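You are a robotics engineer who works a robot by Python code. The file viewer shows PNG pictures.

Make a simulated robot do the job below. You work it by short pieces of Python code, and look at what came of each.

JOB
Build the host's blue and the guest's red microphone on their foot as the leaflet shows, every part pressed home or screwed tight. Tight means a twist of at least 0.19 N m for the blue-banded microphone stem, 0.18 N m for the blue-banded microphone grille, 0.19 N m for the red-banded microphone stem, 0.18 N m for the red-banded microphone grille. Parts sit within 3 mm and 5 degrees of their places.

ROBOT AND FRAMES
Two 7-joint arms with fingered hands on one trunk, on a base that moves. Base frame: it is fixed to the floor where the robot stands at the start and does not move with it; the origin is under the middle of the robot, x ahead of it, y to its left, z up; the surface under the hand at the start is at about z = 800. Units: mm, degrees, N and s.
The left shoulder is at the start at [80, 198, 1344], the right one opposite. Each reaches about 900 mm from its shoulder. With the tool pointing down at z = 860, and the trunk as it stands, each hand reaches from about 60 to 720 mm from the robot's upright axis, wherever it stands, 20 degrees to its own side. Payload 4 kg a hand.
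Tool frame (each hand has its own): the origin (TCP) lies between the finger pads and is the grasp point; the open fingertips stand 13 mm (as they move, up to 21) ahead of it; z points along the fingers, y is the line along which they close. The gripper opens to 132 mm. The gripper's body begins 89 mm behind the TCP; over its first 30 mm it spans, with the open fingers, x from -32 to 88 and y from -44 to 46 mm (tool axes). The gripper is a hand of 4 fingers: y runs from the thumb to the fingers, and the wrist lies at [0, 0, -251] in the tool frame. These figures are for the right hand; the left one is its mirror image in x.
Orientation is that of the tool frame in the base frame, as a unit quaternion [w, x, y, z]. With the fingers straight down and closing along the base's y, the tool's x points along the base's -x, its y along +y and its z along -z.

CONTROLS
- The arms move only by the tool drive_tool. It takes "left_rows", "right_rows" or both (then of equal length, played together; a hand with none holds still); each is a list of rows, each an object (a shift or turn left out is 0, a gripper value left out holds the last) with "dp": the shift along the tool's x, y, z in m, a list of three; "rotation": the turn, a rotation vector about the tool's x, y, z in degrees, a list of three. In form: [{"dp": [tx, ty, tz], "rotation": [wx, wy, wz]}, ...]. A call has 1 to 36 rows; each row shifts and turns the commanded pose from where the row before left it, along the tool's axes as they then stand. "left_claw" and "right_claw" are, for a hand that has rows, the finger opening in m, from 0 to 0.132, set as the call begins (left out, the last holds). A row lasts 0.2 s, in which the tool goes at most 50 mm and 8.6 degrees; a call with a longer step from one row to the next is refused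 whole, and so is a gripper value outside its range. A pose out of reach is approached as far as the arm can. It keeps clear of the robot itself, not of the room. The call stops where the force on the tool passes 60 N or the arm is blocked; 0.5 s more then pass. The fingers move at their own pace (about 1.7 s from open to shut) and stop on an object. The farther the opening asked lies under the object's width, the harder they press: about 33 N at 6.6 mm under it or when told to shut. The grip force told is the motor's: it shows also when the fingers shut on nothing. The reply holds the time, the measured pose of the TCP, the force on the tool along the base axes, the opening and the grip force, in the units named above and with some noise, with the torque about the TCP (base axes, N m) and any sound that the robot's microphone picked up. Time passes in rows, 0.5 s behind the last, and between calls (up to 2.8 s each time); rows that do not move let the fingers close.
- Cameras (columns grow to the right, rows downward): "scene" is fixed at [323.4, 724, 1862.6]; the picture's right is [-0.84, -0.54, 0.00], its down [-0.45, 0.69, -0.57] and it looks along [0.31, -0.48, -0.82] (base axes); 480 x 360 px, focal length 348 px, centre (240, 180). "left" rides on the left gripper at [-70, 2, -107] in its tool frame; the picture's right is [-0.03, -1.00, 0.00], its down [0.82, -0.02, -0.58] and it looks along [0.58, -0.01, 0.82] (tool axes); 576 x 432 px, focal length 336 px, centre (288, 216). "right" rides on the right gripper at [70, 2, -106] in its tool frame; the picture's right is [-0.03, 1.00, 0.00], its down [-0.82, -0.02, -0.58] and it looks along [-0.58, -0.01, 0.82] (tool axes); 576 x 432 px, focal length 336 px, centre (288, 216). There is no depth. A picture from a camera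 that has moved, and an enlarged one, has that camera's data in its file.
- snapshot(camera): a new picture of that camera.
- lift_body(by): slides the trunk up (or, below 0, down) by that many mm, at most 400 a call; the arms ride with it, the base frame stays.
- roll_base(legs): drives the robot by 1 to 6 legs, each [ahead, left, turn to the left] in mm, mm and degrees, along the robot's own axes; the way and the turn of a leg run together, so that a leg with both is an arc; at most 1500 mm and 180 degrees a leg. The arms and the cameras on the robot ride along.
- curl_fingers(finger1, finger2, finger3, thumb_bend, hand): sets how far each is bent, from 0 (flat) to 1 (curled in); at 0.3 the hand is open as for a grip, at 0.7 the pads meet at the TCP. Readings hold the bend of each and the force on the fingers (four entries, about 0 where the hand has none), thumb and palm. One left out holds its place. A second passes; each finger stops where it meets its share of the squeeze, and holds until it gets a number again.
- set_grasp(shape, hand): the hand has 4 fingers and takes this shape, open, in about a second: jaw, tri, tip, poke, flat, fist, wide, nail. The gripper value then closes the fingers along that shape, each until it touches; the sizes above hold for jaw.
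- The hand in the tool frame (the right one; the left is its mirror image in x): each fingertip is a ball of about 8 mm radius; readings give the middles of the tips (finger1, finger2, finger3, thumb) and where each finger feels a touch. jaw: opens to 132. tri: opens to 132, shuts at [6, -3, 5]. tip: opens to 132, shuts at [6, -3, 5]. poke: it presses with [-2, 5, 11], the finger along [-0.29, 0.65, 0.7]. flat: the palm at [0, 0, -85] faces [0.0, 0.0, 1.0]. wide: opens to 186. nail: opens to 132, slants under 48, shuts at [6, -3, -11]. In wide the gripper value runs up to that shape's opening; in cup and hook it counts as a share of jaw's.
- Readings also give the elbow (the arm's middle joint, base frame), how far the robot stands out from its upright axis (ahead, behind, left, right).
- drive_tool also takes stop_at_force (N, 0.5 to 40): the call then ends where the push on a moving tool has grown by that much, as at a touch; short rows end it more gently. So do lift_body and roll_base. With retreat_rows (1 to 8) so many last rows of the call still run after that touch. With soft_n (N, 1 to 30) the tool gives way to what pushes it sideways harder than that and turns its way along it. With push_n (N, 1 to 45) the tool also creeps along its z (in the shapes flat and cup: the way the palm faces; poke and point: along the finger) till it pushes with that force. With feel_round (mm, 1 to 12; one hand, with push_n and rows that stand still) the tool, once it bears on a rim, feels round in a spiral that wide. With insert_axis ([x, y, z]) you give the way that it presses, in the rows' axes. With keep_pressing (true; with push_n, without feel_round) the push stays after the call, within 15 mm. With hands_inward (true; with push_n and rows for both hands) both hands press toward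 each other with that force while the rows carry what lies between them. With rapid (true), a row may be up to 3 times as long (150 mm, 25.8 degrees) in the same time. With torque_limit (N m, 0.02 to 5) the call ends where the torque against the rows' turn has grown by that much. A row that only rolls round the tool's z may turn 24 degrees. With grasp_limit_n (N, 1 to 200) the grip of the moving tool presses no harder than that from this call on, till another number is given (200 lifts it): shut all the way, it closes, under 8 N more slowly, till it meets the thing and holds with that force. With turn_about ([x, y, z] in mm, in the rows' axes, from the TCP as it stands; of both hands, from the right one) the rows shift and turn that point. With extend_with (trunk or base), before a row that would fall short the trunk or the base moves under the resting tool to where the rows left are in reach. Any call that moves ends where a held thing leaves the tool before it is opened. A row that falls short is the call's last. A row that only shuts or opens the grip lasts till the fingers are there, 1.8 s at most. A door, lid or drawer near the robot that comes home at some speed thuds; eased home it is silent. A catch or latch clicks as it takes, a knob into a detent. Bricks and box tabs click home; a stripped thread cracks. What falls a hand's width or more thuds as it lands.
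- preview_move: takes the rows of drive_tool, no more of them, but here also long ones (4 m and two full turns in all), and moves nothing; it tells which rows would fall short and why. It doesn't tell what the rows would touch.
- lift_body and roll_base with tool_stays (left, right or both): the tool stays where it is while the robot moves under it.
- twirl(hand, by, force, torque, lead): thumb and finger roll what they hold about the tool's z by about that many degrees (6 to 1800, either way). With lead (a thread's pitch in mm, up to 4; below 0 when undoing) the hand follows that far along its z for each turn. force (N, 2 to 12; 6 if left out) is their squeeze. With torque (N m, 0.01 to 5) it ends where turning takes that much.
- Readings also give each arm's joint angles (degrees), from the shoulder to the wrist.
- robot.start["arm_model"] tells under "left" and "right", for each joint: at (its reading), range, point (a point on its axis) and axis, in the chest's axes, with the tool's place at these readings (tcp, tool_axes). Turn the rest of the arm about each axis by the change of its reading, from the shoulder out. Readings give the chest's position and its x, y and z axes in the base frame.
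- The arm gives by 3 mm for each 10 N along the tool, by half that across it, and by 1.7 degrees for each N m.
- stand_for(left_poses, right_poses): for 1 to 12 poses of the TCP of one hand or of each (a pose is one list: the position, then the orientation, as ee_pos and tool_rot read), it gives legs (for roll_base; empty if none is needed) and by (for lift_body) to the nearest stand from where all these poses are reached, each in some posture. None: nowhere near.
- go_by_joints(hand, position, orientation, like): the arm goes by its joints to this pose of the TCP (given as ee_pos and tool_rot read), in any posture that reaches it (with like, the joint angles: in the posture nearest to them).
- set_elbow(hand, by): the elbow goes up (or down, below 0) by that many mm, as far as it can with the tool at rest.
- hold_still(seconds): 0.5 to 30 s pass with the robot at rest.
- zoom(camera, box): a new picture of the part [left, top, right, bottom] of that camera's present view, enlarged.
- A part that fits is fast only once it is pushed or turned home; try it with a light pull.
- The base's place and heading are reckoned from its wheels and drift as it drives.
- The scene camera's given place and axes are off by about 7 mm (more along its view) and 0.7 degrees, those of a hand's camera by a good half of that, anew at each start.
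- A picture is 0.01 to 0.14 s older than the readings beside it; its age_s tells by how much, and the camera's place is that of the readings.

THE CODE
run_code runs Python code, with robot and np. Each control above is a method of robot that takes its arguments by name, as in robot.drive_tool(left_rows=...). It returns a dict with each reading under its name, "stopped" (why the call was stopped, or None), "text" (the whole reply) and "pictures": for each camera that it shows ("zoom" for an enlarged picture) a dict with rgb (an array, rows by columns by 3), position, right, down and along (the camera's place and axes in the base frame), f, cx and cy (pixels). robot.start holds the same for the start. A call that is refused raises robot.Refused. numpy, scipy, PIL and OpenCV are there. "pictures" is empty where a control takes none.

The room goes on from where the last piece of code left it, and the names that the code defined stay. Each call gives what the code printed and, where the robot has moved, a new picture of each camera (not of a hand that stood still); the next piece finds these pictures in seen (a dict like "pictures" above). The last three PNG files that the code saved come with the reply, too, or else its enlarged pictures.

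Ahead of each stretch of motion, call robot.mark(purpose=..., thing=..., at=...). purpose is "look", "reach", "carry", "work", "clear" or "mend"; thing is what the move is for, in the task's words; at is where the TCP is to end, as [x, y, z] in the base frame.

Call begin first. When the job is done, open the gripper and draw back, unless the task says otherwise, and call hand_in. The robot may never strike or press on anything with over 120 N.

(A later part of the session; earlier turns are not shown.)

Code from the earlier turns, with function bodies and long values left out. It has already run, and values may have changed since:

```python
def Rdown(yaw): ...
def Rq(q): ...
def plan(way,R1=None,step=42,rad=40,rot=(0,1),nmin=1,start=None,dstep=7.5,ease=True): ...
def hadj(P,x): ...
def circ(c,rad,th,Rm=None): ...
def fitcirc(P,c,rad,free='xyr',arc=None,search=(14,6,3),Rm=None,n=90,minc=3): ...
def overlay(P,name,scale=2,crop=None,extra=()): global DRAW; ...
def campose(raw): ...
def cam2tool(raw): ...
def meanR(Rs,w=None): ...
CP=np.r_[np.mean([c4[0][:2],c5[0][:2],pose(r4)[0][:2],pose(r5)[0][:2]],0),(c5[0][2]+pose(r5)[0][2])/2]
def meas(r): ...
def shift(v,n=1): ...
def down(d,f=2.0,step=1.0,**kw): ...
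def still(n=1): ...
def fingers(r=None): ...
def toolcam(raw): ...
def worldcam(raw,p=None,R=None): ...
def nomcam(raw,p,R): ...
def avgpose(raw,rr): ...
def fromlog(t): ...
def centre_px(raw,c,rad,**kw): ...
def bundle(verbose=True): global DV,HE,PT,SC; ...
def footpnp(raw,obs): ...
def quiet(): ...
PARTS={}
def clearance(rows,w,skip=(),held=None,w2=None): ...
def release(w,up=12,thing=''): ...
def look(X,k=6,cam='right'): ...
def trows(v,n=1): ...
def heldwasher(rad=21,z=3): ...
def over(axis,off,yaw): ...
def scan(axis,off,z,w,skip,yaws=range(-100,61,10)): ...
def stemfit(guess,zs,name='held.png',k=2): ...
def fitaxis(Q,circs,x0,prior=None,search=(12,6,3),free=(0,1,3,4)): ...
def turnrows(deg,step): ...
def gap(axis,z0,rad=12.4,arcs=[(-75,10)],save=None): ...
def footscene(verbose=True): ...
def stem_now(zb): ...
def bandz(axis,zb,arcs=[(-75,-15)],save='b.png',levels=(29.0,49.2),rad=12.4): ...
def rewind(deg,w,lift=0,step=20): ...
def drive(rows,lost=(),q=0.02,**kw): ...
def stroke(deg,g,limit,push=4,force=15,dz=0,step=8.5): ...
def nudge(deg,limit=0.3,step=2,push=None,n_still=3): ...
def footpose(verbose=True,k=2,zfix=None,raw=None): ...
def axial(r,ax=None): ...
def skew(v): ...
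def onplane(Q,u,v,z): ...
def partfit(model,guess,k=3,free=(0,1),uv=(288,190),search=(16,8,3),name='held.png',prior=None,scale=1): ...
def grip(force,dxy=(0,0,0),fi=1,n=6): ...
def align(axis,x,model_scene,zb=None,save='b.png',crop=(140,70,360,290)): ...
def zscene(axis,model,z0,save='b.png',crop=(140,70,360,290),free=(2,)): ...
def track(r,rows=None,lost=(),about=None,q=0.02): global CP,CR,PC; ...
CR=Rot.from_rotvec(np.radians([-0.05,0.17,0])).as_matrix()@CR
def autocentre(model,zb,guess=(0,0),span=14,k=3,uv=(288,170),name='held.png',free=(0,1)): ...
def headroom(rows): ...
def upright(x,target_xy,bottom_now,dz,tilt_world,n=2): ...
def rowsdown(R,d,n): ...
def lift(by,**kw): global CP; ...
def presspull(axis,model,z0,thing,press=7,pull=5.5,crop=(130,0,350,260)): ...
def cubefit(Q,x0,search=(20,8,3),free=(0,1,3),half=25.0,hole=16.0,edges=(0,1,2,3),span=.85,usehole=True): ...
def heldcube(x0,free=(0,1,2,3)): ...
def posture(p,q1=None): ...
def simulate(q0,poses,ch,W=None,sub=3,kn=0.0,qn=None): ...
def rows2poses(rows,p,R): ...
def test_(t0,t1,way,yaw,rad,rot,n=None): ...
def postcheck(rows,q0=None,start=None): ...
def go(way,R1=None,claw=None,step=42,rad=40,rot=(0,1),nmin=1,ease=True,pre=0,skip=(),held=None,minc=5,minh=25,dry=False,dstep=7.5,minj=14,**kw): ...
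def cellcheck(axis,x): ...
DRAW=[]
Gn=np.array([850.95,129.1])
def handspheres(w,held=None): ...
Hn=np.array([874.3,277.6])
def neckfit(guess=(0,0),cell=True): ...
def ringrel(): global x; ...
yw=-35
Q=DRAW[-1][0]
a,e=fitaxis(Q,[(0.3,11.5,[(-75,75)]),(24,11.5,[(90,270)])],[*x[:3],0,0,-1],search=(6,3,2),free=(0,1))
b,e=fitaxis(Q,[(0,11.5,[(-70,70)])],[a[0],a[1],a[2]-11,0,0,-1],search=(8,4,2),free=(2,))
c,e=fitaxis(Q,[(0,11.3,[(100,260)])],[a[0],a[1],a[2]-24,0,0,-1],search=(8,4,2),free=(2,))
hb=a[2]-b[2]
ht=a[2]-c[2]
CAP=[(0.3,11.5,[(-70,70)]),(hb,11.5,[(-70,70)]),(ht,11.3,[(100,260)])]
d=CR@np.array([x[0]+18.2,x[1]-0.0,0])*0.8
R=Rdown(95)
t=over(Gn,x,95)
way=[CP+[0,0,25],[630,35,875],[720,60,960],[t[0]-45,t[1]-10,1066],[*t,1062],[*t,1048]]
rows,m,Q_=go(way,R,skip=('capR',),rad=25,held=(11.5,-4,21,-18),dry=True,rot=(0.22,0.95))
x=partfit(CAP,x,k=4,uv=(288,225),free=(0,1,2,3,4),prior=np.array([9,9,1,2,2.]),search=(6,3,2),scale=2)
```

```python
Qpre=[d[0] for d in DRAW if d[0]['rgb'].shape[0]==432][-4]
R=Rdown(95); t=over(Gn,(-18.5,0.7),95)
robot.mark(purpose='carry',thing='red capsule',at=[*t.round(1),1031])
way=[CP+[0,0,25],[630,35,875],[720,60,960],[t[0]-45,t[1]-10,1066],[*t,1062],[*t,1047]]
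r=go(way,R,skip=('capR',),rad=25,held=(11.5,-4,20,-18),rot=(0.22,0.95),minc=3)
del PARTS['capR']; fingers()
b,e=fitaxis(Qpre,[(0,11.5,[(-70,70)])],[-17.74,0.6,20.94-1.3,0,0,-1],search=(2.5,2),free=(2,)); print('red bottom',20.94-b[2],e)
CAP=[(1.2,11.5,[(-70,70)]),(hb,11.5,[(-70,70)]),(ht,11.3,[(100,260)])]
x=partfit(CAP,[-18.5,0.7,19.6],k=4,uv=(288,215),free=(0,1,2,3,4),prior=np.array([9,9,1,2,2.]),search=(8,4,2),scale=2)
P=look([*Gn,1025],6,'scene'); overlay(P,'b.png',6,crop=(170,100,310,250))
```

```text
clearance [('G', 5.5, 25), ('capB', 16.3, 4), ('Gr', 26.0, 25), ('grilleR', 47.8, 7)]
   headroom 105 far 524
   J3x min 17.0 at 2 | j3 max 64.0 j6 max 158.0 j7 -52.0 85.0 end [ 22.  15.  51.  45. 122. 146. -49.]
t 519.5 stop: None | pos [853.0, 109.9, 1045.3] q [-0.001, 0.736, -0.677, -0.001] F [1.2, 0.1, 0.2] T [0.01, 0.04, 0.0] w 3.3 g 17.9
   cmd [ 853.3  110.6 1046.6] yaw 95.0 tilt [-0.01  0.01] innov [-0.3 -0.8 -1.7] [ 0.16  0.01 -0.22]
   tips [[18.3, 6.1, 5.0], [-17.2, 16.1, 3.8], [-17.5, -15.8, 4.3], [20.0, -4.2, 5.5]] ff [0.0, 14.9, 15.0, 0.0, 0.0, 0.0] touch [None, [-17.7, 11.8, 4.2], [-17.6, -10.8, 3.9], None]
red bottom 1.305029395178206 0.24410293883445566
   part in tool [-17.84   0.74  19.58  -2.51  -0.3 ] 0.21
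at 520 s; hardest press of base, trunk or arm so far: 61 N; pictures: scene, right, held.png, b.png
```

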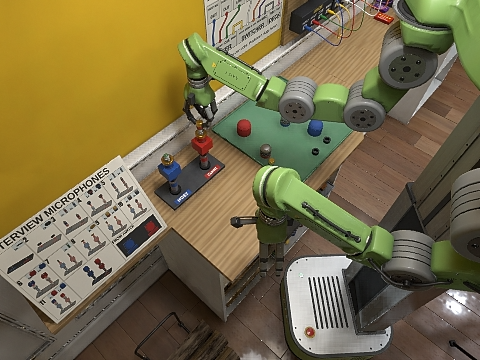

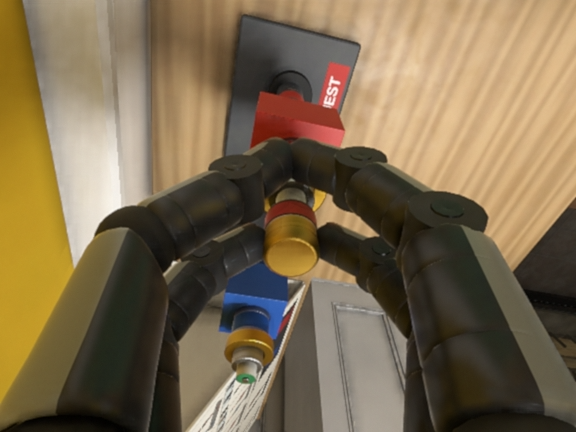

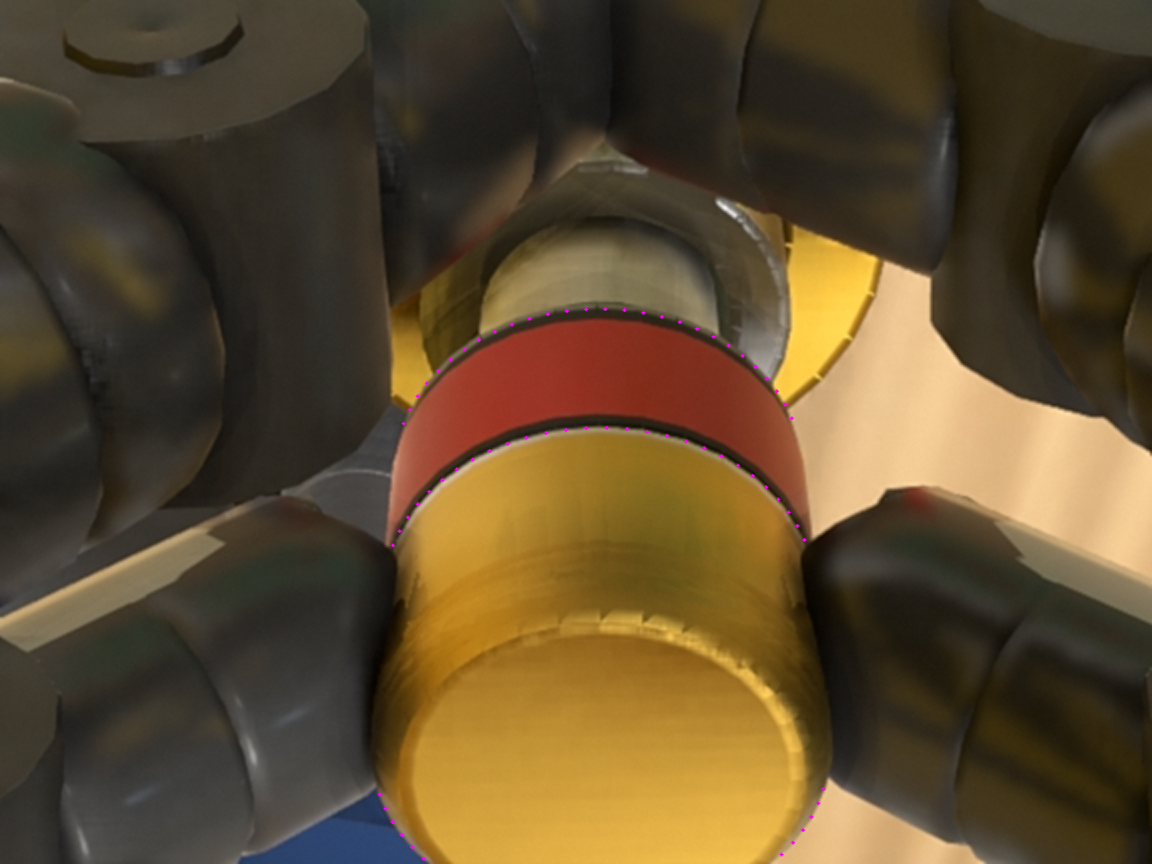

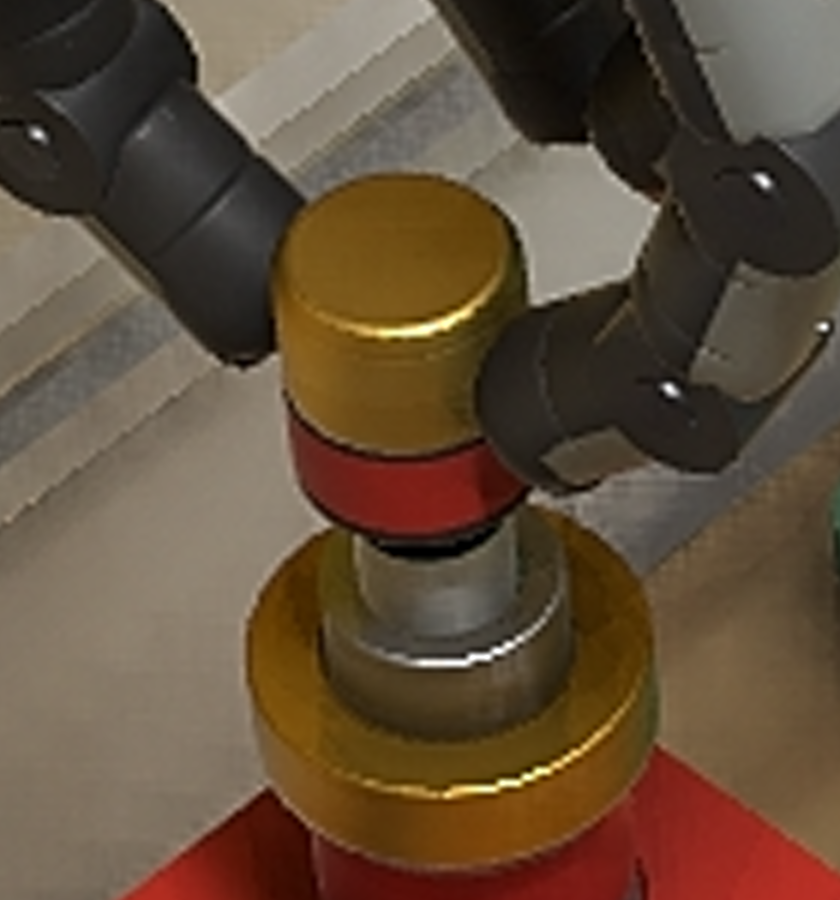

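```python
CAP=[(0.3,11.5,[(-70,70)]),(hb,11.5,[(-70,70)]),(ht,11.3,[(100,260)])]
def caprel(axis,guess=None,zb=19.6):
    global x
    x=partfit(CAP,[-18.5,0.5,zb] if guess is None else guess,k=4,uv=(288,222),free=(0,1,2,3,4),prior=np.array([9,9,1,2,2.]),search=(6,3,2),scale=1)
    Q=DRAW[-1][0]; zn=CP[2]-1011.5
    n,e=fitaxis(Q,[(0,11.5,[(50,110),(-110,-60)]),(0,7.45,[(-70,70)])],[x[0],x[1],zn,0,0,-1],search=(12,6,3),free=(0,1)); print('   neck fixed z',n.round(2),round(e,2))
    overlay(Q,'held.png',2)
    P=look([*axis,1025],6,'scene')
    nn,e=fitaxis(P,[(20.2,11.5,[(-90,90)]),(10,18.85,[(-110,110)])],[*axis,991.3,0,0,1],search=(4,3,2),free=(0,1)); print('   scene neck',nn.round(2),round(e,2))
    nn2,e=fitaxis(P,[(20.2,11.5,[(-90,90)])],[*axis,991.3,0,0,1],search=(4,3,2),free=(0,1)); print('   scene neck only',nn2.round(2),round(e,2)); DRAW.pop()
    for dz in(-1.5,0,1.5):
        zb_=CP[2]-x[2]+dz
        xs,e=fitaxis(P,[(0.3,11.5,[(-80,50)]),(hb,11.5,[(-80,30)]),(ht,11.3,[(100,260)])],[*axis,zb_,0,0,1],search=(8,4,2),free=(0,1,3,4),prior=np.array([99,99,1,4,4.])); print('   dz',dz,xs.round(2),round(e,2))
        if dz: DRAW.pop()
    overlay(P,'b.png',6,crop=(170,100,310,250)); return n
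n=caprel(Gn)
```

```text
part in tool [-18.74   0.75  19.77  -0.14  -0.32] 0.25
   neck fixed z [-19.04   1.25  35.08   0.     0.  ] 0.69
   scene neck [850.58 129.76 991.3    0.     0.  ] 0.3
   scene neck only [850.16 130.02 991.3    0.     0.  ] 0.12
   dz -1.5 [ 8.52390e+02  1.28640e+02  1.02532e+03  1.20000e-01 -1.56000e+00] 0.25
   dz 0 [ 8.51390e+02  1.29740e+02  1.02682e+03  2.90000e-01 -1.61000e+00] 0.19
   dz 1.5 [ 850.02  130.91 1028.32    1.37   -1.78] 0.25
at 520 s; hardest press of base, trunk or arm so far: 61 N; pictures: held.png, b.png
```

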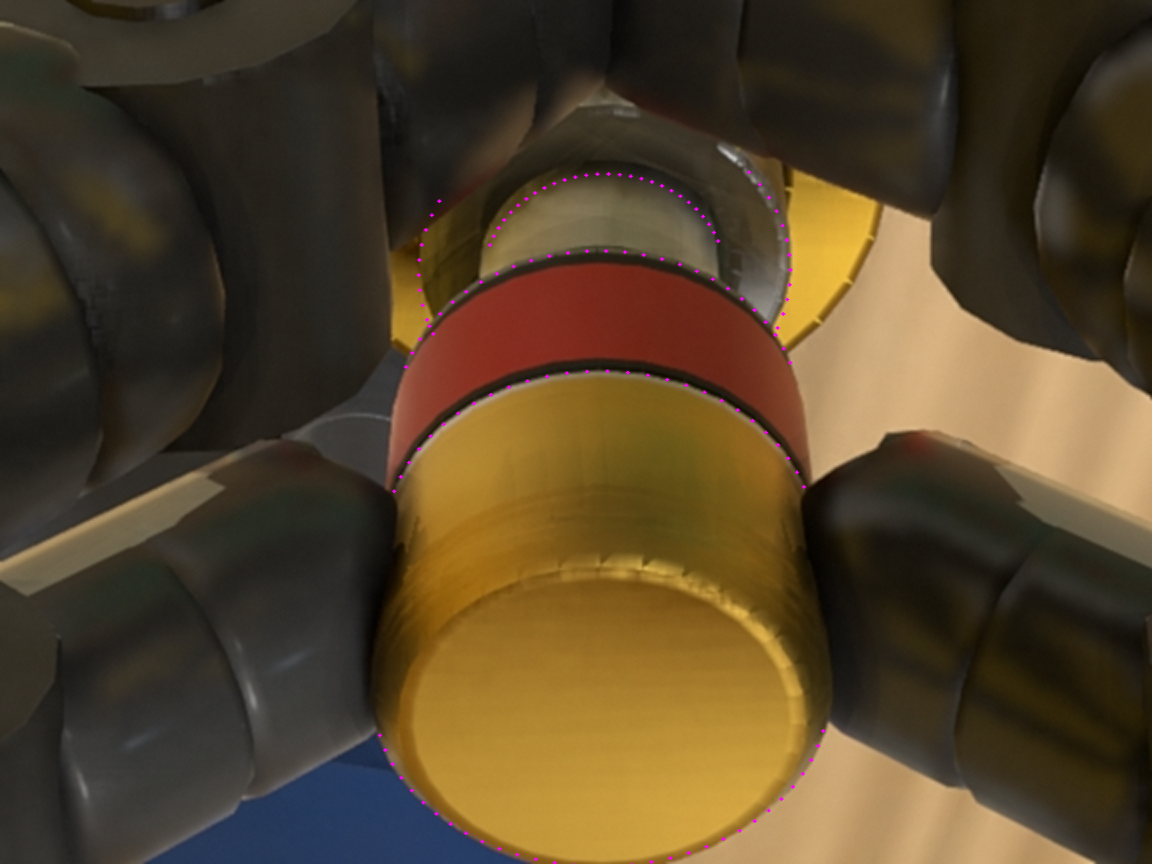

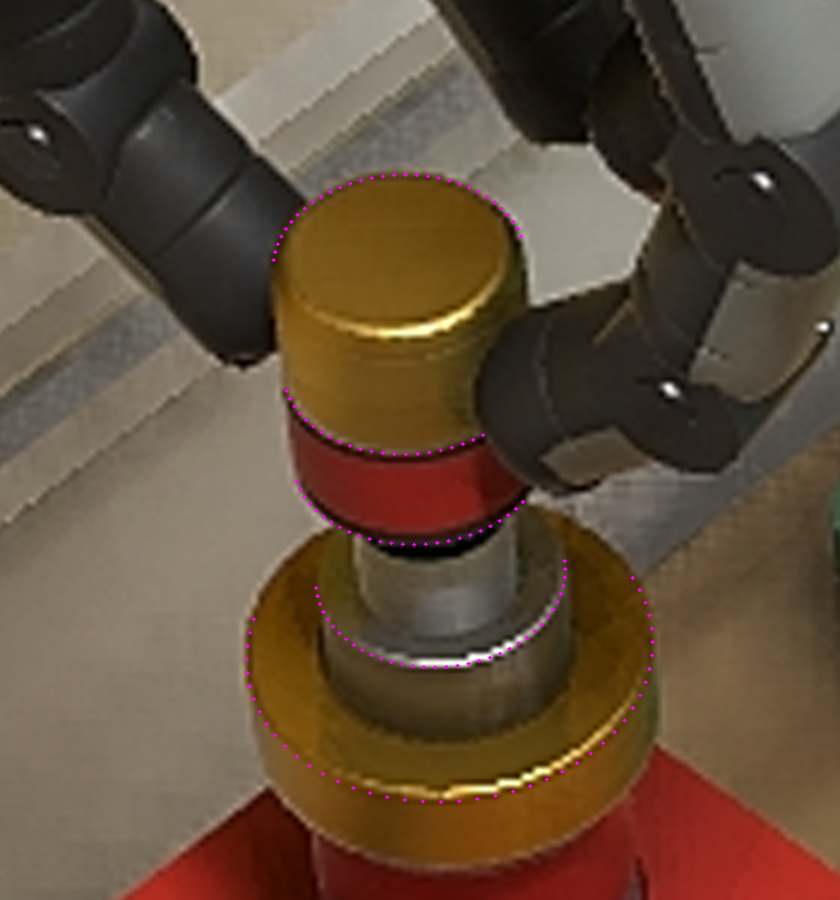

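```python
r=drive(shift([-0.35,-0.2,-3],1)+shift([0,0,-15],10),lost='z',stop_at_force=3.5)
n=caprel(Gn,x)
```

```text
t 522.6 stop: stopped in row 11 (right hand): the force on the tool changed by as much as was asked; the commanded pose now lies on the row's line, as far along as the tool got | pos [853.6, 110.9, 1030.6] q [-0.001, 0.736, -0.677, -0.001] F [-0.3, -0.7, 1.7] T [-0.02, -0.02, 0.02] w 3.2 g 18.2
   cmd [ 853.   110.4 1030.6] yaw 95.0 tilt [-0.01  0.02] innov [0.7 0.5 2. ] [ 0.15 -0.   -0.21]
   !! heard: snap
   part in tool [-18.72   0.82  19.34   0.08  -0.32] 0.13
   neck fixed z [-19.15   0.77  19.1    0.     0.  ] 0.73
   scene neck [850.9  129.67 991.3    0.     0.  ] 0.24
   scene neck only [850.71 129.56 991.3    0.     0.  ] 0.13
   dz -1.5 [ 8.51880e+02  1.28930e+02  1.00976e+03 -6.90000e-01 -1.79000e+00] 0.22
   dz 0 [ 8.50960e+02  1.29950e+02  1.01126e+03 -6.50000e-01 -1.72000e+00] 0.23
   dz 1.5 [ 8.50020e+02  1.30940e+02  1.01276e+03 -7.00000e-01 -1.51000e+00] 0.22
at 523 s; hardest press of base, trunk or arm so far: 61 N; pictures: scene, right, held.png, b.png
```

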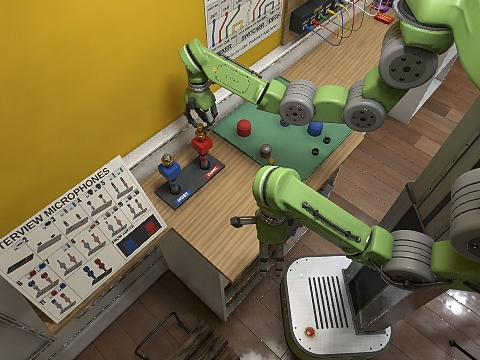

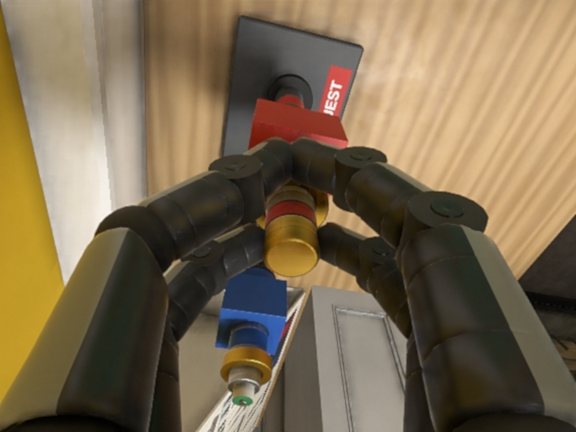

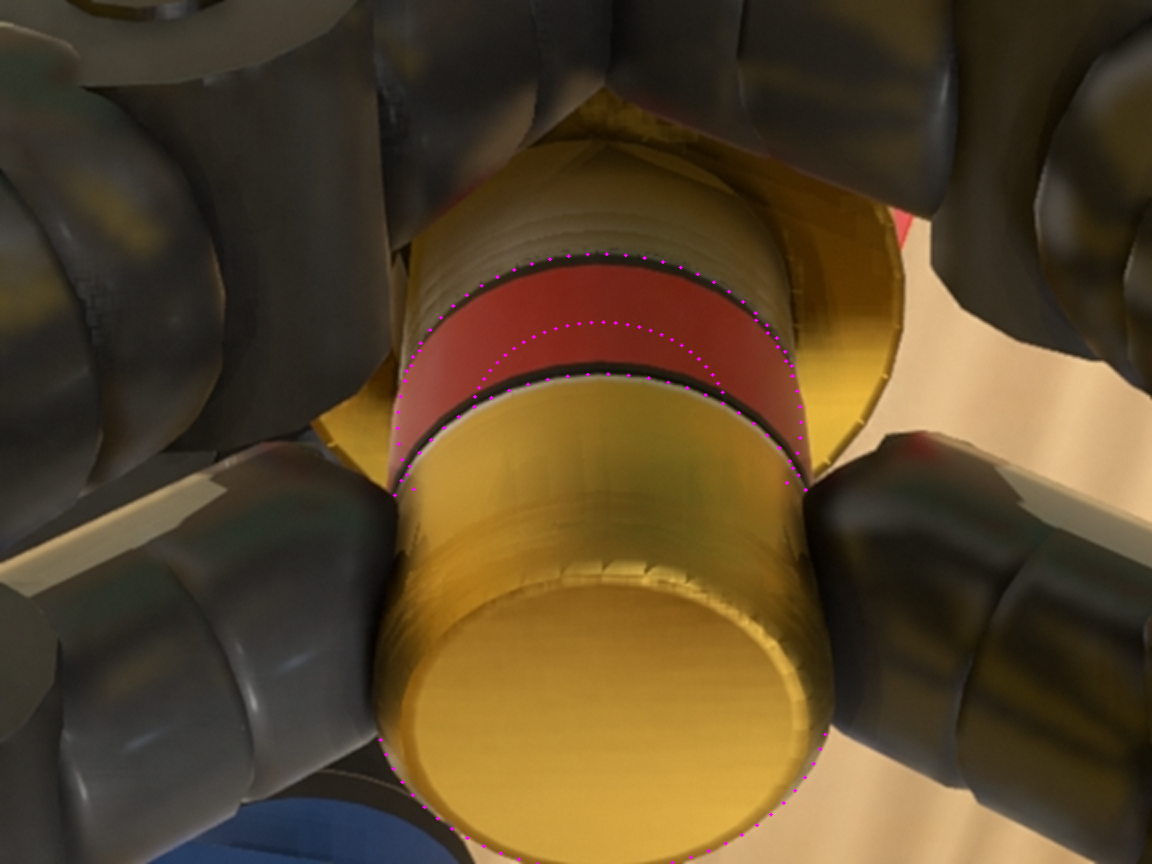

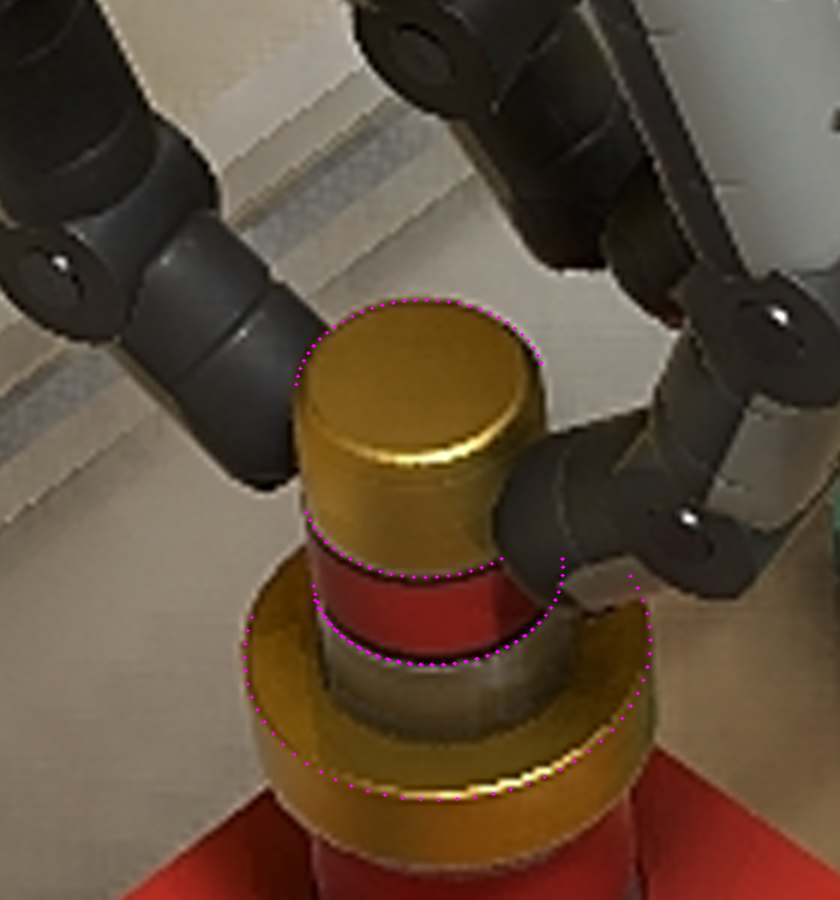

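```python
robot.mark(purpose='work',thing='red capsule',at=CP.round(1).tolist())
r=drive(still(5),lost='z',push_n=9)
print(r.get('right_mean force')); fingers()
x=partfit(CAP,x,k=4,uv=(288,222),free=(0,1,2,3,4),prior=np.array([9,9,1,2,2.]),search=(8,4,2),scale=1)
print(zscene(Gn,[(0.3,11.5,[(-80,50)]),(hb,11.5,[(-80,30)]),(ht,11.3,[(100,260)])],1011.3,crop=(170,100,310,250)))
```

```text
t 523.7 stop: None | pos [853.6, 110.4, 1028.8] q [-0.004, 0.736, -0.677, -0.002] F [-0.5, -1.0, 8.8] T [0.16, 0.08, 0.03] w 3.2 g 17.6
   cmd [ 853.   110.4 1023.5] yaw 95.0 tilt [-0.01  0.02] innov [ 0.7  0.2 -7.1] [-0.   -0.39 -0.3 ]
[0.25, -0.7, 6.4]
   tips [[18.3, 6.1, 5.0], [-17.2, 16.1, 3.8], [-18.2, -15.0, 3.8], [20.0, -4.2, 5.5]] ff [0.1, 18.1, 17.7, 0.0, 0.0, 0.0] touch [None, [-18.3, 11.1, 4.4], [-16.8, -11.0, 3.5], None]
   part in tool [-18.7    0.95  18.55  -0.34  -0.68] 0.15
(array([ 850.95,  129.1 , 1010.75,    0.  ,    0.  ]), 0.24)
at 524 s; hardest press of base, trunk or arm so far: 61 N; pictures: scene, held.png, b.png
```

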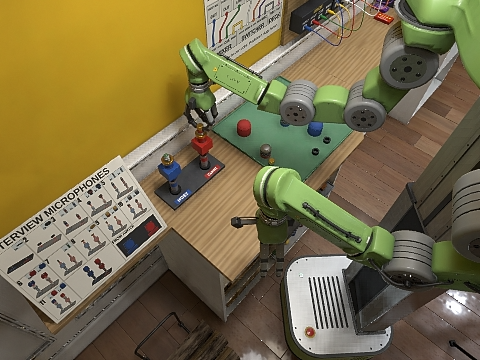

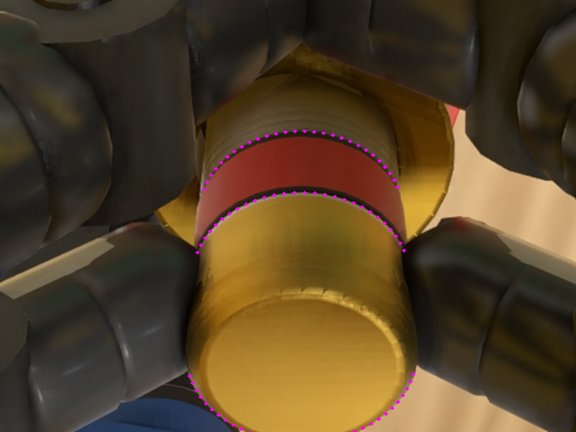

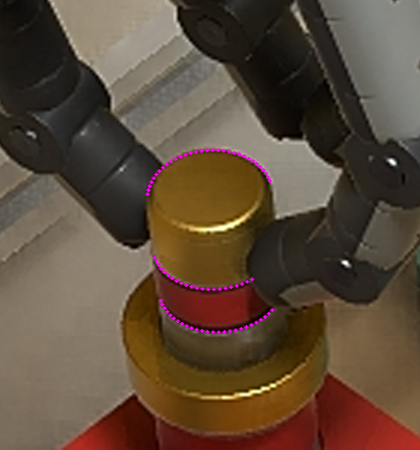

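```python
r=drive(shift([0,0,7.8],3)+still(3))
print(r.get('right_mean force'))
print(zscene(Gn,[(0.3,11.5,[(-80,50)]),(hb,11.5,[(-80,30)]),(ht,11.3,[(100,260)])],1011.3,crop=(170,100,310,250)))
```

```text
t 525.0 stop: None | pos [853.2, 111.3, 1030.5] q [0.0, 0.736, -0.677, -0.001] F [-0.2, 0.1, -2.5] T [-0.07, 0.0, -0.02] w 2.9 g 18.1
   cmd [ 853.   110.4 1031.4] yaw 95.0 tilt [-0.01  0.02] innov [0.2 0.8 0.7] [ 0.06  0.08 -0.21]
[0.17, -0.25, -2.77]
(array([ 850.95,  129.1 , 1010.75,    0.  ,    0.  ]), 0.24)
at 525 s; hardest press of base, trunk or arm so far: 61 N; pictures: scene, b.png
```

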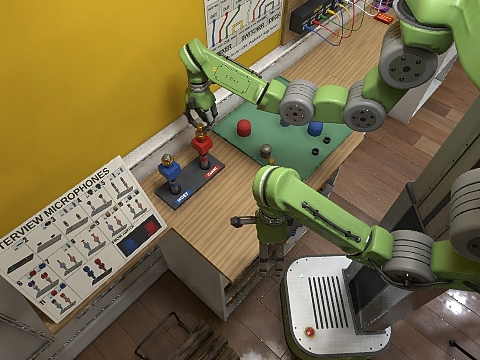

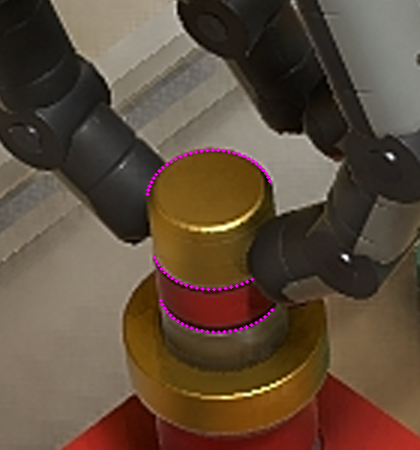

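```python
robot.mark(purpose='clear',thing='red capsule',at=(CP+[0,0,35]).round(1).tolist())
r=drive(still(2),right_claw=0.038)
PARTS['G'][3]=1036.5
cB=np.array(PARTS['capB'][:2])
scan(cB,(-18.0,0),828.5,38,('capB',),range(-90,31,10))
for yw in(-40,-30):
    R=Rdown(yw); t=over(cB,(-18.0,0),yw); print(t)
    way=[CP+[0,0,40],[770,70,1030],[t[0]+20,t[1]+25,895],[*t,875],[*t,858]]
    rows,m,Q_=go(way,R,claw=38,rad=30,dry=True,rot=(0.08,0.9)); print(len(rows),m.round(0))
```

```text
t 526.2 stop: None | pos [853.6, 111.5, 1031.4] q [-0.001, 0.736, -0.677, -0.002] F [-0.1, 0.8, -0.4] T [0.0, -0.03, 0.02] w 38.5 g 0.1
   cmd [ 853.   110.5 1031.4] yaw 95.0 tilt [-0.01  0.02] innov [ 0.6  1.1 -0. ] [ 0.22  0.08 -0.21]
[(-90, -4, 'grilleR'), (-80, 4, 'grilleR'), (-70, 11, 'grilleR'), (-60, 17, 'grilleR'), (-50, 22, 'grilleR'), (-40, 26, 'grilleR'), (-30, 28, 'grilleR'), (-20, 23, 'grilleR'), (-10, 19, 'grilleR'), (0, 14, 'grilleR'), (10, 7, 'grilleR'), (20, 0, 'grilleR'), (30, -8, 'grilleR')]
[633.30048939 -10.80714287]
   clearance [('G', 6.9, 1), ('capB', 18.3, 23), ('Gr', 19.8, 0), ('grilleR', 26.1, 23)]
   headroom 98 far 524
   J3x min 40.0 at 21 | j3 max 61.0 j6 max 160.0 j7 -51.0 85.0 end [ 35. -16.   8. 109. 135. 127.  85.]
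24 [99. 99. 99. 99. 99. 99. 99. 99. 99. 99. 99. 99. 99. 99. 99. 99. 99. 99.
 99. 99. 41. 40. 41. 41.]
[631.50083209 -13.37731985]
   clearance [('G', 7.0, 1), ('capB', 18.3, 22), ('Gr', 19.8, 0), ('grilleR', 25.0, 20)]
   headroom 98 far 524
   J3x min 36.0 at 20 | j3 max 62.0 j6 max 159.0 j7 -51.0 75.0 end [ 36. -18.  11. 108. 135. 127.  75.]
23 [99. 99. 99. 99. 99. 99. 99. 99. 99. 99. 99. 99. 99. 99. 99. 99. 99. 40.
 38. 37. 36. 37. 37.]
at 526 s; hardest press of base, trunk or arm so far: 61 N; pictures: scene, right
```

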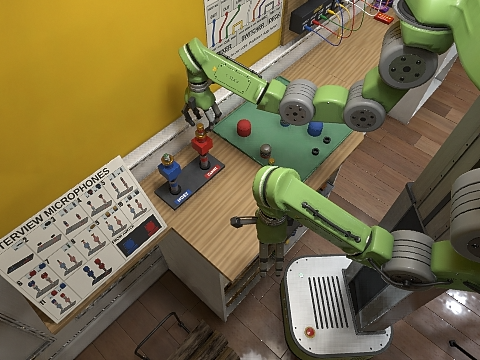

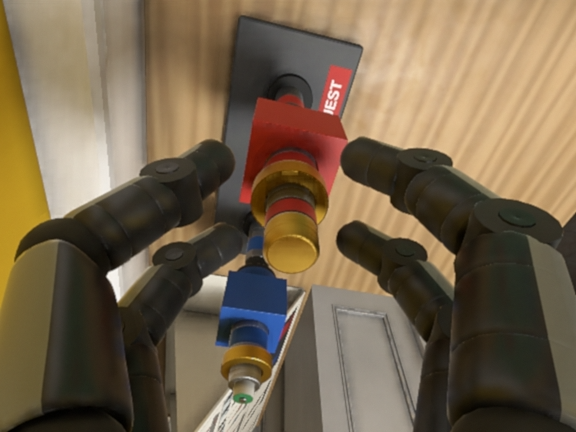

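```python
yw=-30; R=Rdown(yw); t=over(cB,(-18.0,0),yw)
robot.mark(purpose='reach',thing='blue capsule',at=[*t.round(1),828.5])
way=[CP+[0,0,42],[770,70,1030],[t[0]+20,t[1]+25,895],[*t,875],[*t,858]]
r=go(way,R,claw=38,rad=28,rot=(0.08,0.9))
x=autocentre(CAP,CP[2]-806.7,guess=(-18.2,0),span=6,k=4,uv=(288,190))
x=partfit(CAP,x,k=4,uv=(288,190),free=(0,1,2),search=(4,2))
```

```text
clearance [('G', 6.9, 1), ('capB', 18.3, 22), ('Gr', 19.9, 0), ('grilleR', 25.0, 20)]
   headroom 98 far 524
   J3x min 36.0 at 20 | j3 max 62.0 j6 max 159.0 j7 -51.0 75.0 end [ 36. -17.  11. 108. 135. 127.  75.]
t 531.5 stop: None | pos [629.5, -13.6, 859.1] q [0.0, 0.259, 0.966, -0.001] F [-0.6, 0.2, 0.0] T [0.0, 0.0, -0.03] w 38.5 g 0.1
   cmd [631.2 -13.4 858.9] yaw -30.0 tilt [-0.01 -0.01] innov [-2.  -0.2  1.1] [-0.11  0.03 -0.02]
   part in tool [-20.07   1.04  52.15   0.     0.  ] 0.27
   part in tool [-20.03   1.04  52.09   0.     0.  ] 0.27
at 531 s; hardest press of base, trunk or arm so far: 61 N; pictures: scene, right, held.png
```

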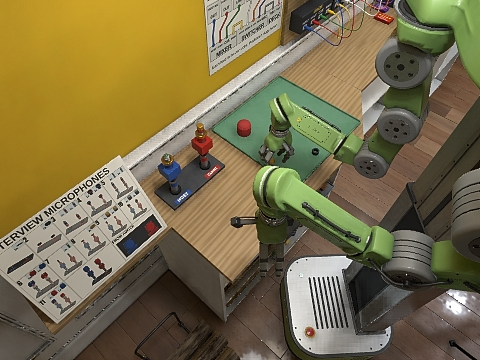

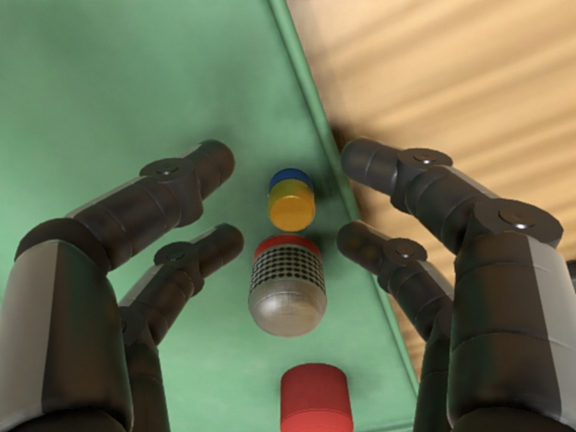

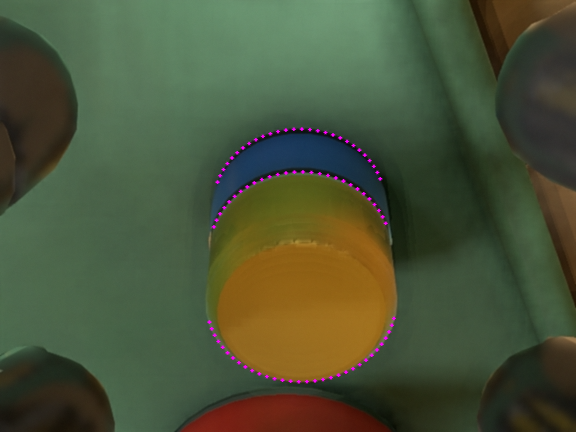

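```python
d=CR@np.array([(x[0]+18.0)*0.7,(x[1]-0.4)*0.7,0])
r=drive(shift([d[0],d[1],-15],2)+shift([0,0,-(CP[2]-15-828.8)],3),stop_at_force=2.5,lost='z')
x=partfit(CAP,[-18.2,0.4,CP[2]-806.7],k=4,uv=(288,225),free=(0,1,2),search=(14,6,3))
```

```text
t 533.2 stop: None | pos [632.2, -14.1, 829.4] q [0.0, 0.259, 0.966, -0.001] F [0.2, -0.1, -0.4] T [0.03, -0.01, -0.01] w 38.5 g 0.1
   cmd [632.6 -13.8 829.4] yaw -30.0 tilt [-0.01 -0.02] innov [-0.5 -0.4  0.6] [-0.1   0.02 -0.01]
   part in tool [-18.51   0.16  22.84   0.     0.  ] 0.43
at 533 s; hardest press of base, trunk or arm so far: 61 N; pictures: scene, right, held.png
```

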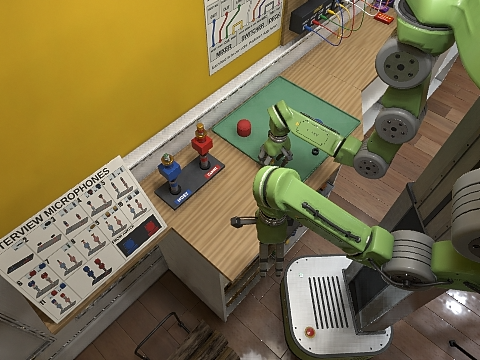

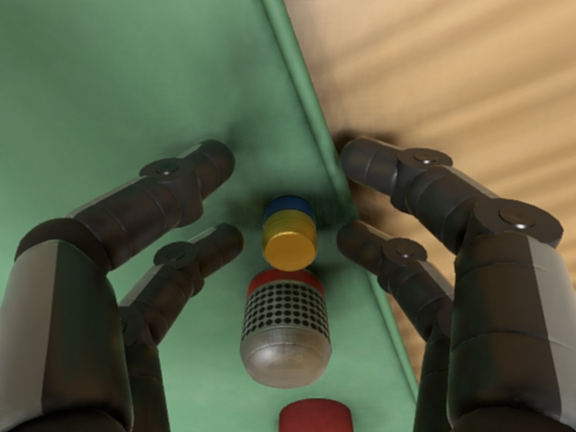

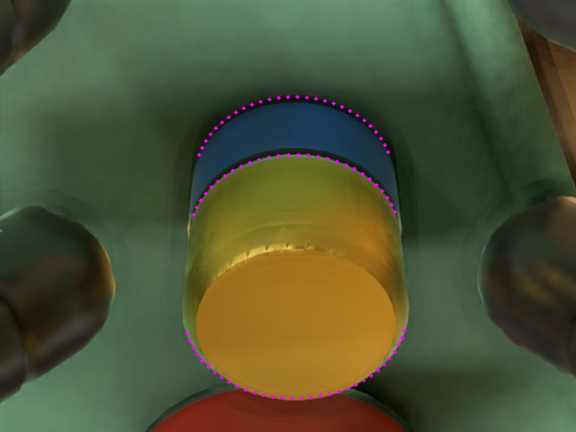

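```python
r=grip(18,[-0.4,0,0.8])
x=partfit(CAP,[-18.5,0.4,20.8],k=4,uv=(288,225),free=(0,1,2),search=(12,6,3))
R=Rdown(95); t=over(Hn,x,95)
way=[CP+[0,0,45],[700,90,930],[t[0]-55,t[1]-15,1066],[*t,1063],[*t,x[2]+1027.3]]
rows,m,Q_=go(way,R,skip=('capB',),rad=25,held=(11.5,-4,21,-18),dry=True,rot=(0.15,0.95)); print(len(rows),m.round(0))
```

```text
t 536.7 stop: None | pos [631.6, -12.7, 828.9] q [0.0, 0.259, 0.966, -0.001] F [0.0, 0.4, -0.2] T [-0.01, -0.02, -0.01] w 3.8 g 18.4
   cmd [632.9 -14.  828.6] yaw -30.0 tilt [-0.01 -0.02] innov [-1.4  1.3  0.3] [-0.1   0.02 -0.01]
   tips [[17.5, 5.8, 4.5], [-17.3, 14.3, 4.6], [-18.4, -17.4, 4.4], [19.3, -4.1, 3.9]] ff [0.0, 15.5, 15.7, 0.0, 0.0, 0.1] touch [None, [-18.8, 11.4, 4.4], [-18.3, -12.8, 4.5], None]
   part in tool [-18.09  -0.72  21.4    0.     0.  ] 0.4
   clearance [('H', 6.2, 22), ('grilleR', 17.7, 0), ('G', 24.6, 14), ('Hr', 26.7, 22)]
   headroom 144 far 595
   J3x min 39.0 at 2 | j3 max 42.0 j6 max 157.0 j7 -32.0 78.0 end [  8.  43.  21.  42. 130. 135. -27.]
23 [42. 40. 39. 41. 99. 99. 99. 99. 99. 99. 99. 99. 99. 99. 99. 99. 99. 99.
 99. 99. 99. 99. 99.]
at 537 s; hardest press of base, trunk or arm so far: 61 N; pictures: scene, right, held.png
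```

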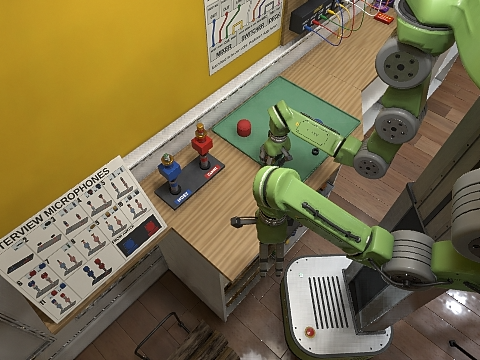

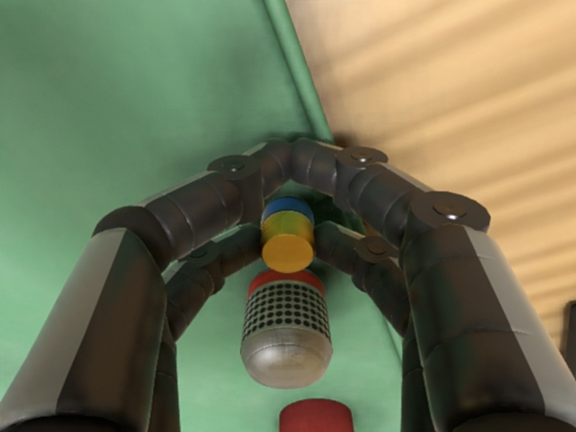

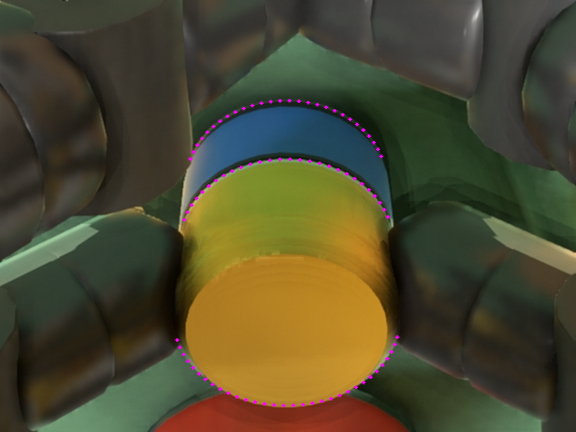

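```python
robot.mark(purpose='carry',thing='blue capsule',at=[*t.round(1),1032])
way=[CP+[0,0,45],[695,115,935],[t[0]-60,t[1]-10,1066],[*t,1063],[*t,x[2]+1027.0]]
r=go(way,R,skip=('capB',),rad=25,held=(11.5,-4,21,-18),rot=(0.15,0.95),minc=3)
del PARTS['capB']; fingers()
n=caprel(Hn,x)
```

```text
clearance [('H', 5.9, 22), ('grilleR', 17.7, 0), ('Hr', 26.4, 22), ('G', 36.9, 14)]
   headroom 143 far 595
   J3x min 39.0 at 2 | j3 max 42.0 j6 max 157.0 j7 -32.0 78.0 end [  8.  42.  22.  42. 130. 134. -27.]
t 541.9 stop: None | pos [875.2, 261.0, 1049.6] q [0.001, 0.737, -0.676, 0.0] F [0.4, 0.7, 0.2] T [-0.02, -0.02, -0.02] w 3.9 g 18.6
   cmd [ 875.1  259.7 1048.9] yaw 95.0 tilt [-0.   -0.01] innov [0.  1.5 1.2] [-0.08  0.08 -0.06]
   tips [[17.5, 5.8, 4.5], [-17.6, 14.8, 4.1], [-18.4, -17.4, 4.4], [19.3, -4.1, 3.9]] ff [0.0, 15.7, 15.7, 0.1, 0.0, 0.0] touch [None, [-18.7, 10.5, 5.1], [-18.8, -11.9, 3.6], None]
   part in tool [-17.9   -0.81  21.42  -0.72  -0.06] 0.28
   neck fixed z [-17.66  -0.19  37.44   0.     0.  ] 0.64
   scene neck [873.85 277.76 991.3    0.     0.  ] 0.49
   scene neck only [873.52 278.19 991.3    0.     0.  ] 0.18
   dz -1.5 [ 874.68  278.55 1026.02    3.04   -1.72] 0.3
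   dz 0 [ 873.6   279.32 1027.52    3.25   -1.57] 0.27
   dz 1.5 [ 872.59  280.15 1029.02    3.15   -1.68] 0.27
at 542 s; hardest press of base, trunk or arm so far: 61 N; pictures: scene, right, held.png, b.png
```

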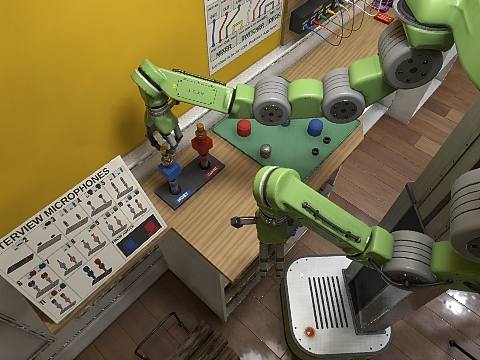

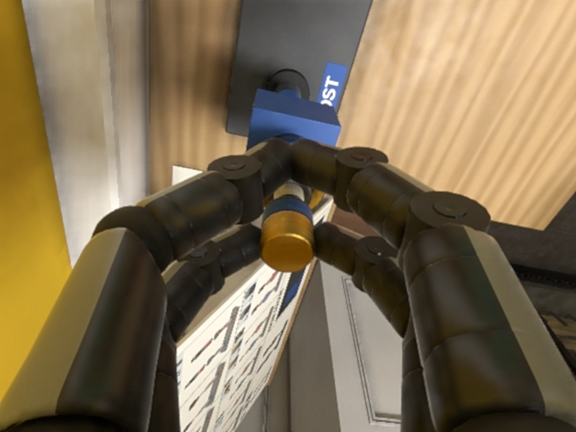

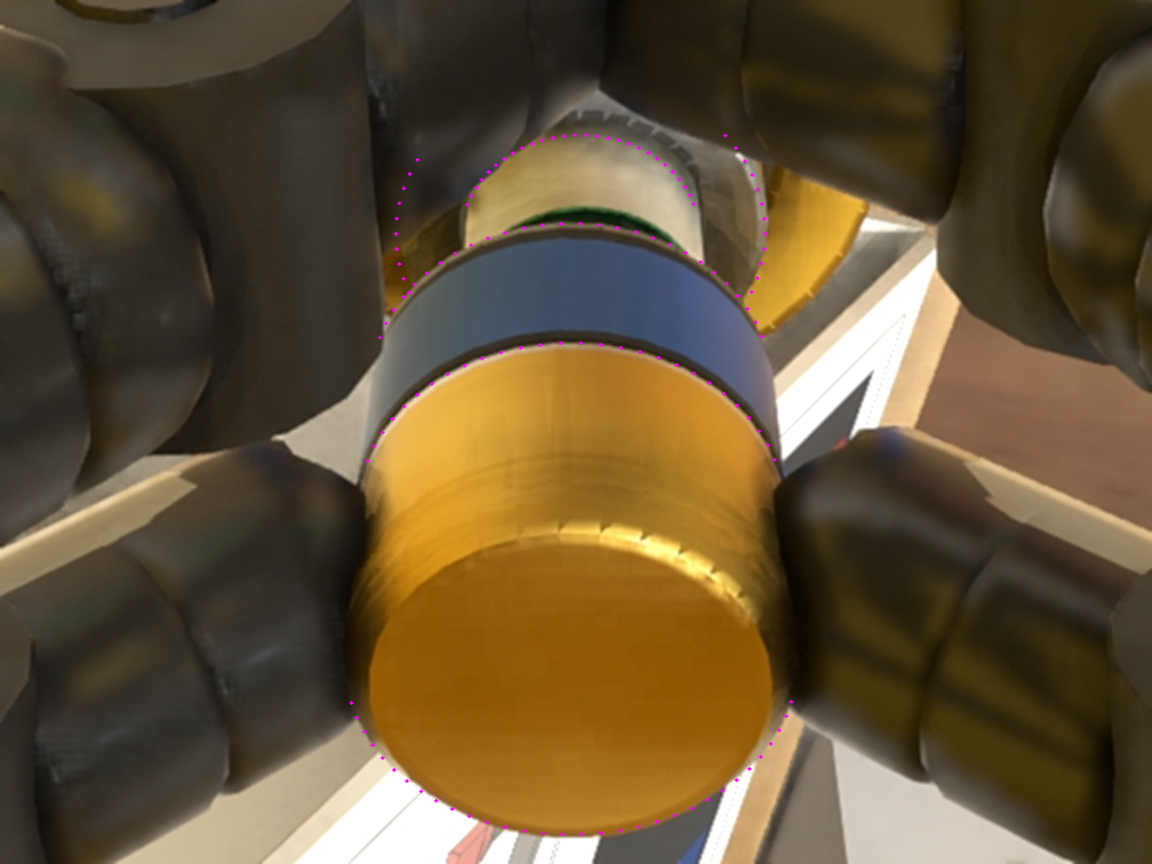

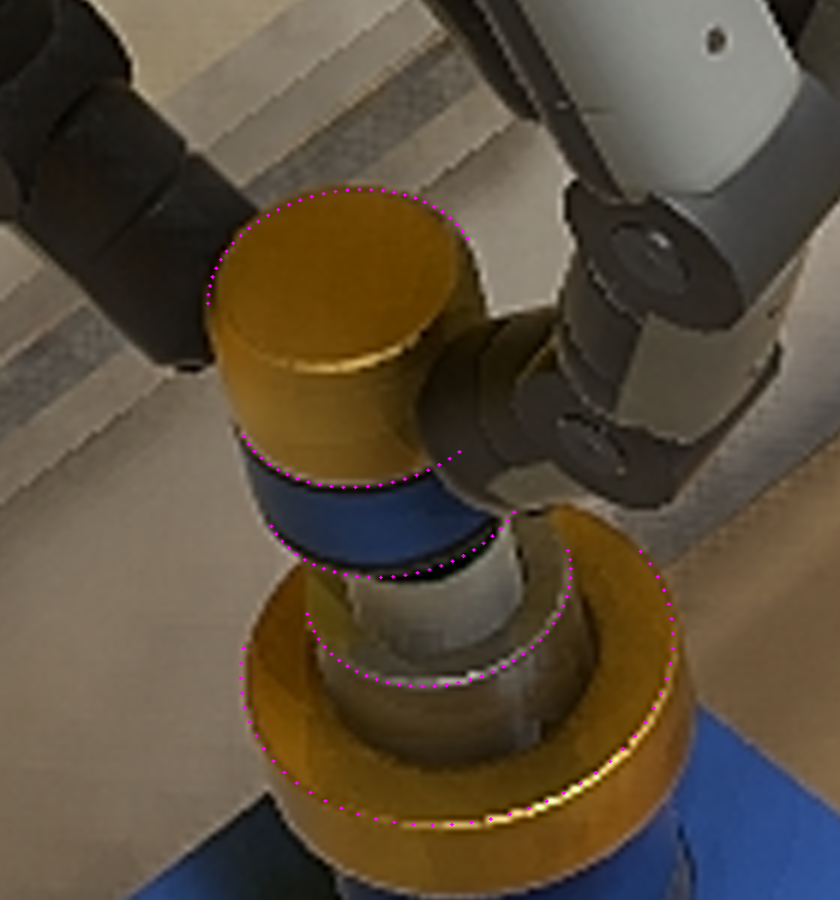

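```python
r=drive(shift([-0.45,-0.5,-3.5],1)+shift([0,0,-16],11),lost='z',stop_at_force=3.5)
n=caprel(Hn,x)
```

```text
t 544.9 stop: stopped in row 12 (right hand): the force on the tool changed by as much as was asked; the commanded pose now lies on the row's line, as far along as the tool got | pos [875.3, 259.4, 1031.5] q [0.001, 0.737, -0.676, 0.0] F [-0.5, -0.8, 1.4] T [0.01, -0.02, 0.0] w 3.9 g 18.3
   cmd [ 874.8  259.2 1031.5] yaw 95.0 tilt [-0.01 -0.01] innov [0.6 0.2 2.1] [-0.08  0.08 -0.06]
   !! heard: snap
   part in tool [-18.31  -0.67  21.32   0.3   -0.41] 0.21
   neck fixed z [-20.27  -0.6   20.     0.     0.  ] 0.87
   scene neck [874.19 277.68 991.3    0.     0.  ] 0.24
   scene neck only [874.47 277.85 991.3    0.     0.  ] 0.22
   dz -1.5 [ 8.76050e+02  2.76700e+02  1.00868e+03 -3.40000e-01 -1.46000e+00] 0.24
   dz 0 [ 8.75160e+02  2.77450e+02  1.01018e+03 -6.50000e-01 -1.36000e+00] 0.22
   dz 1.5 [ 8.74200e+02  2.78190e+02  1.01168e+03 -7.30000e-01 -1.15000e+00] 0.23
at 545 s; hardest press of base, trunk or arm so far: 61 N; pictures: scene, right, held.png, b.png
```

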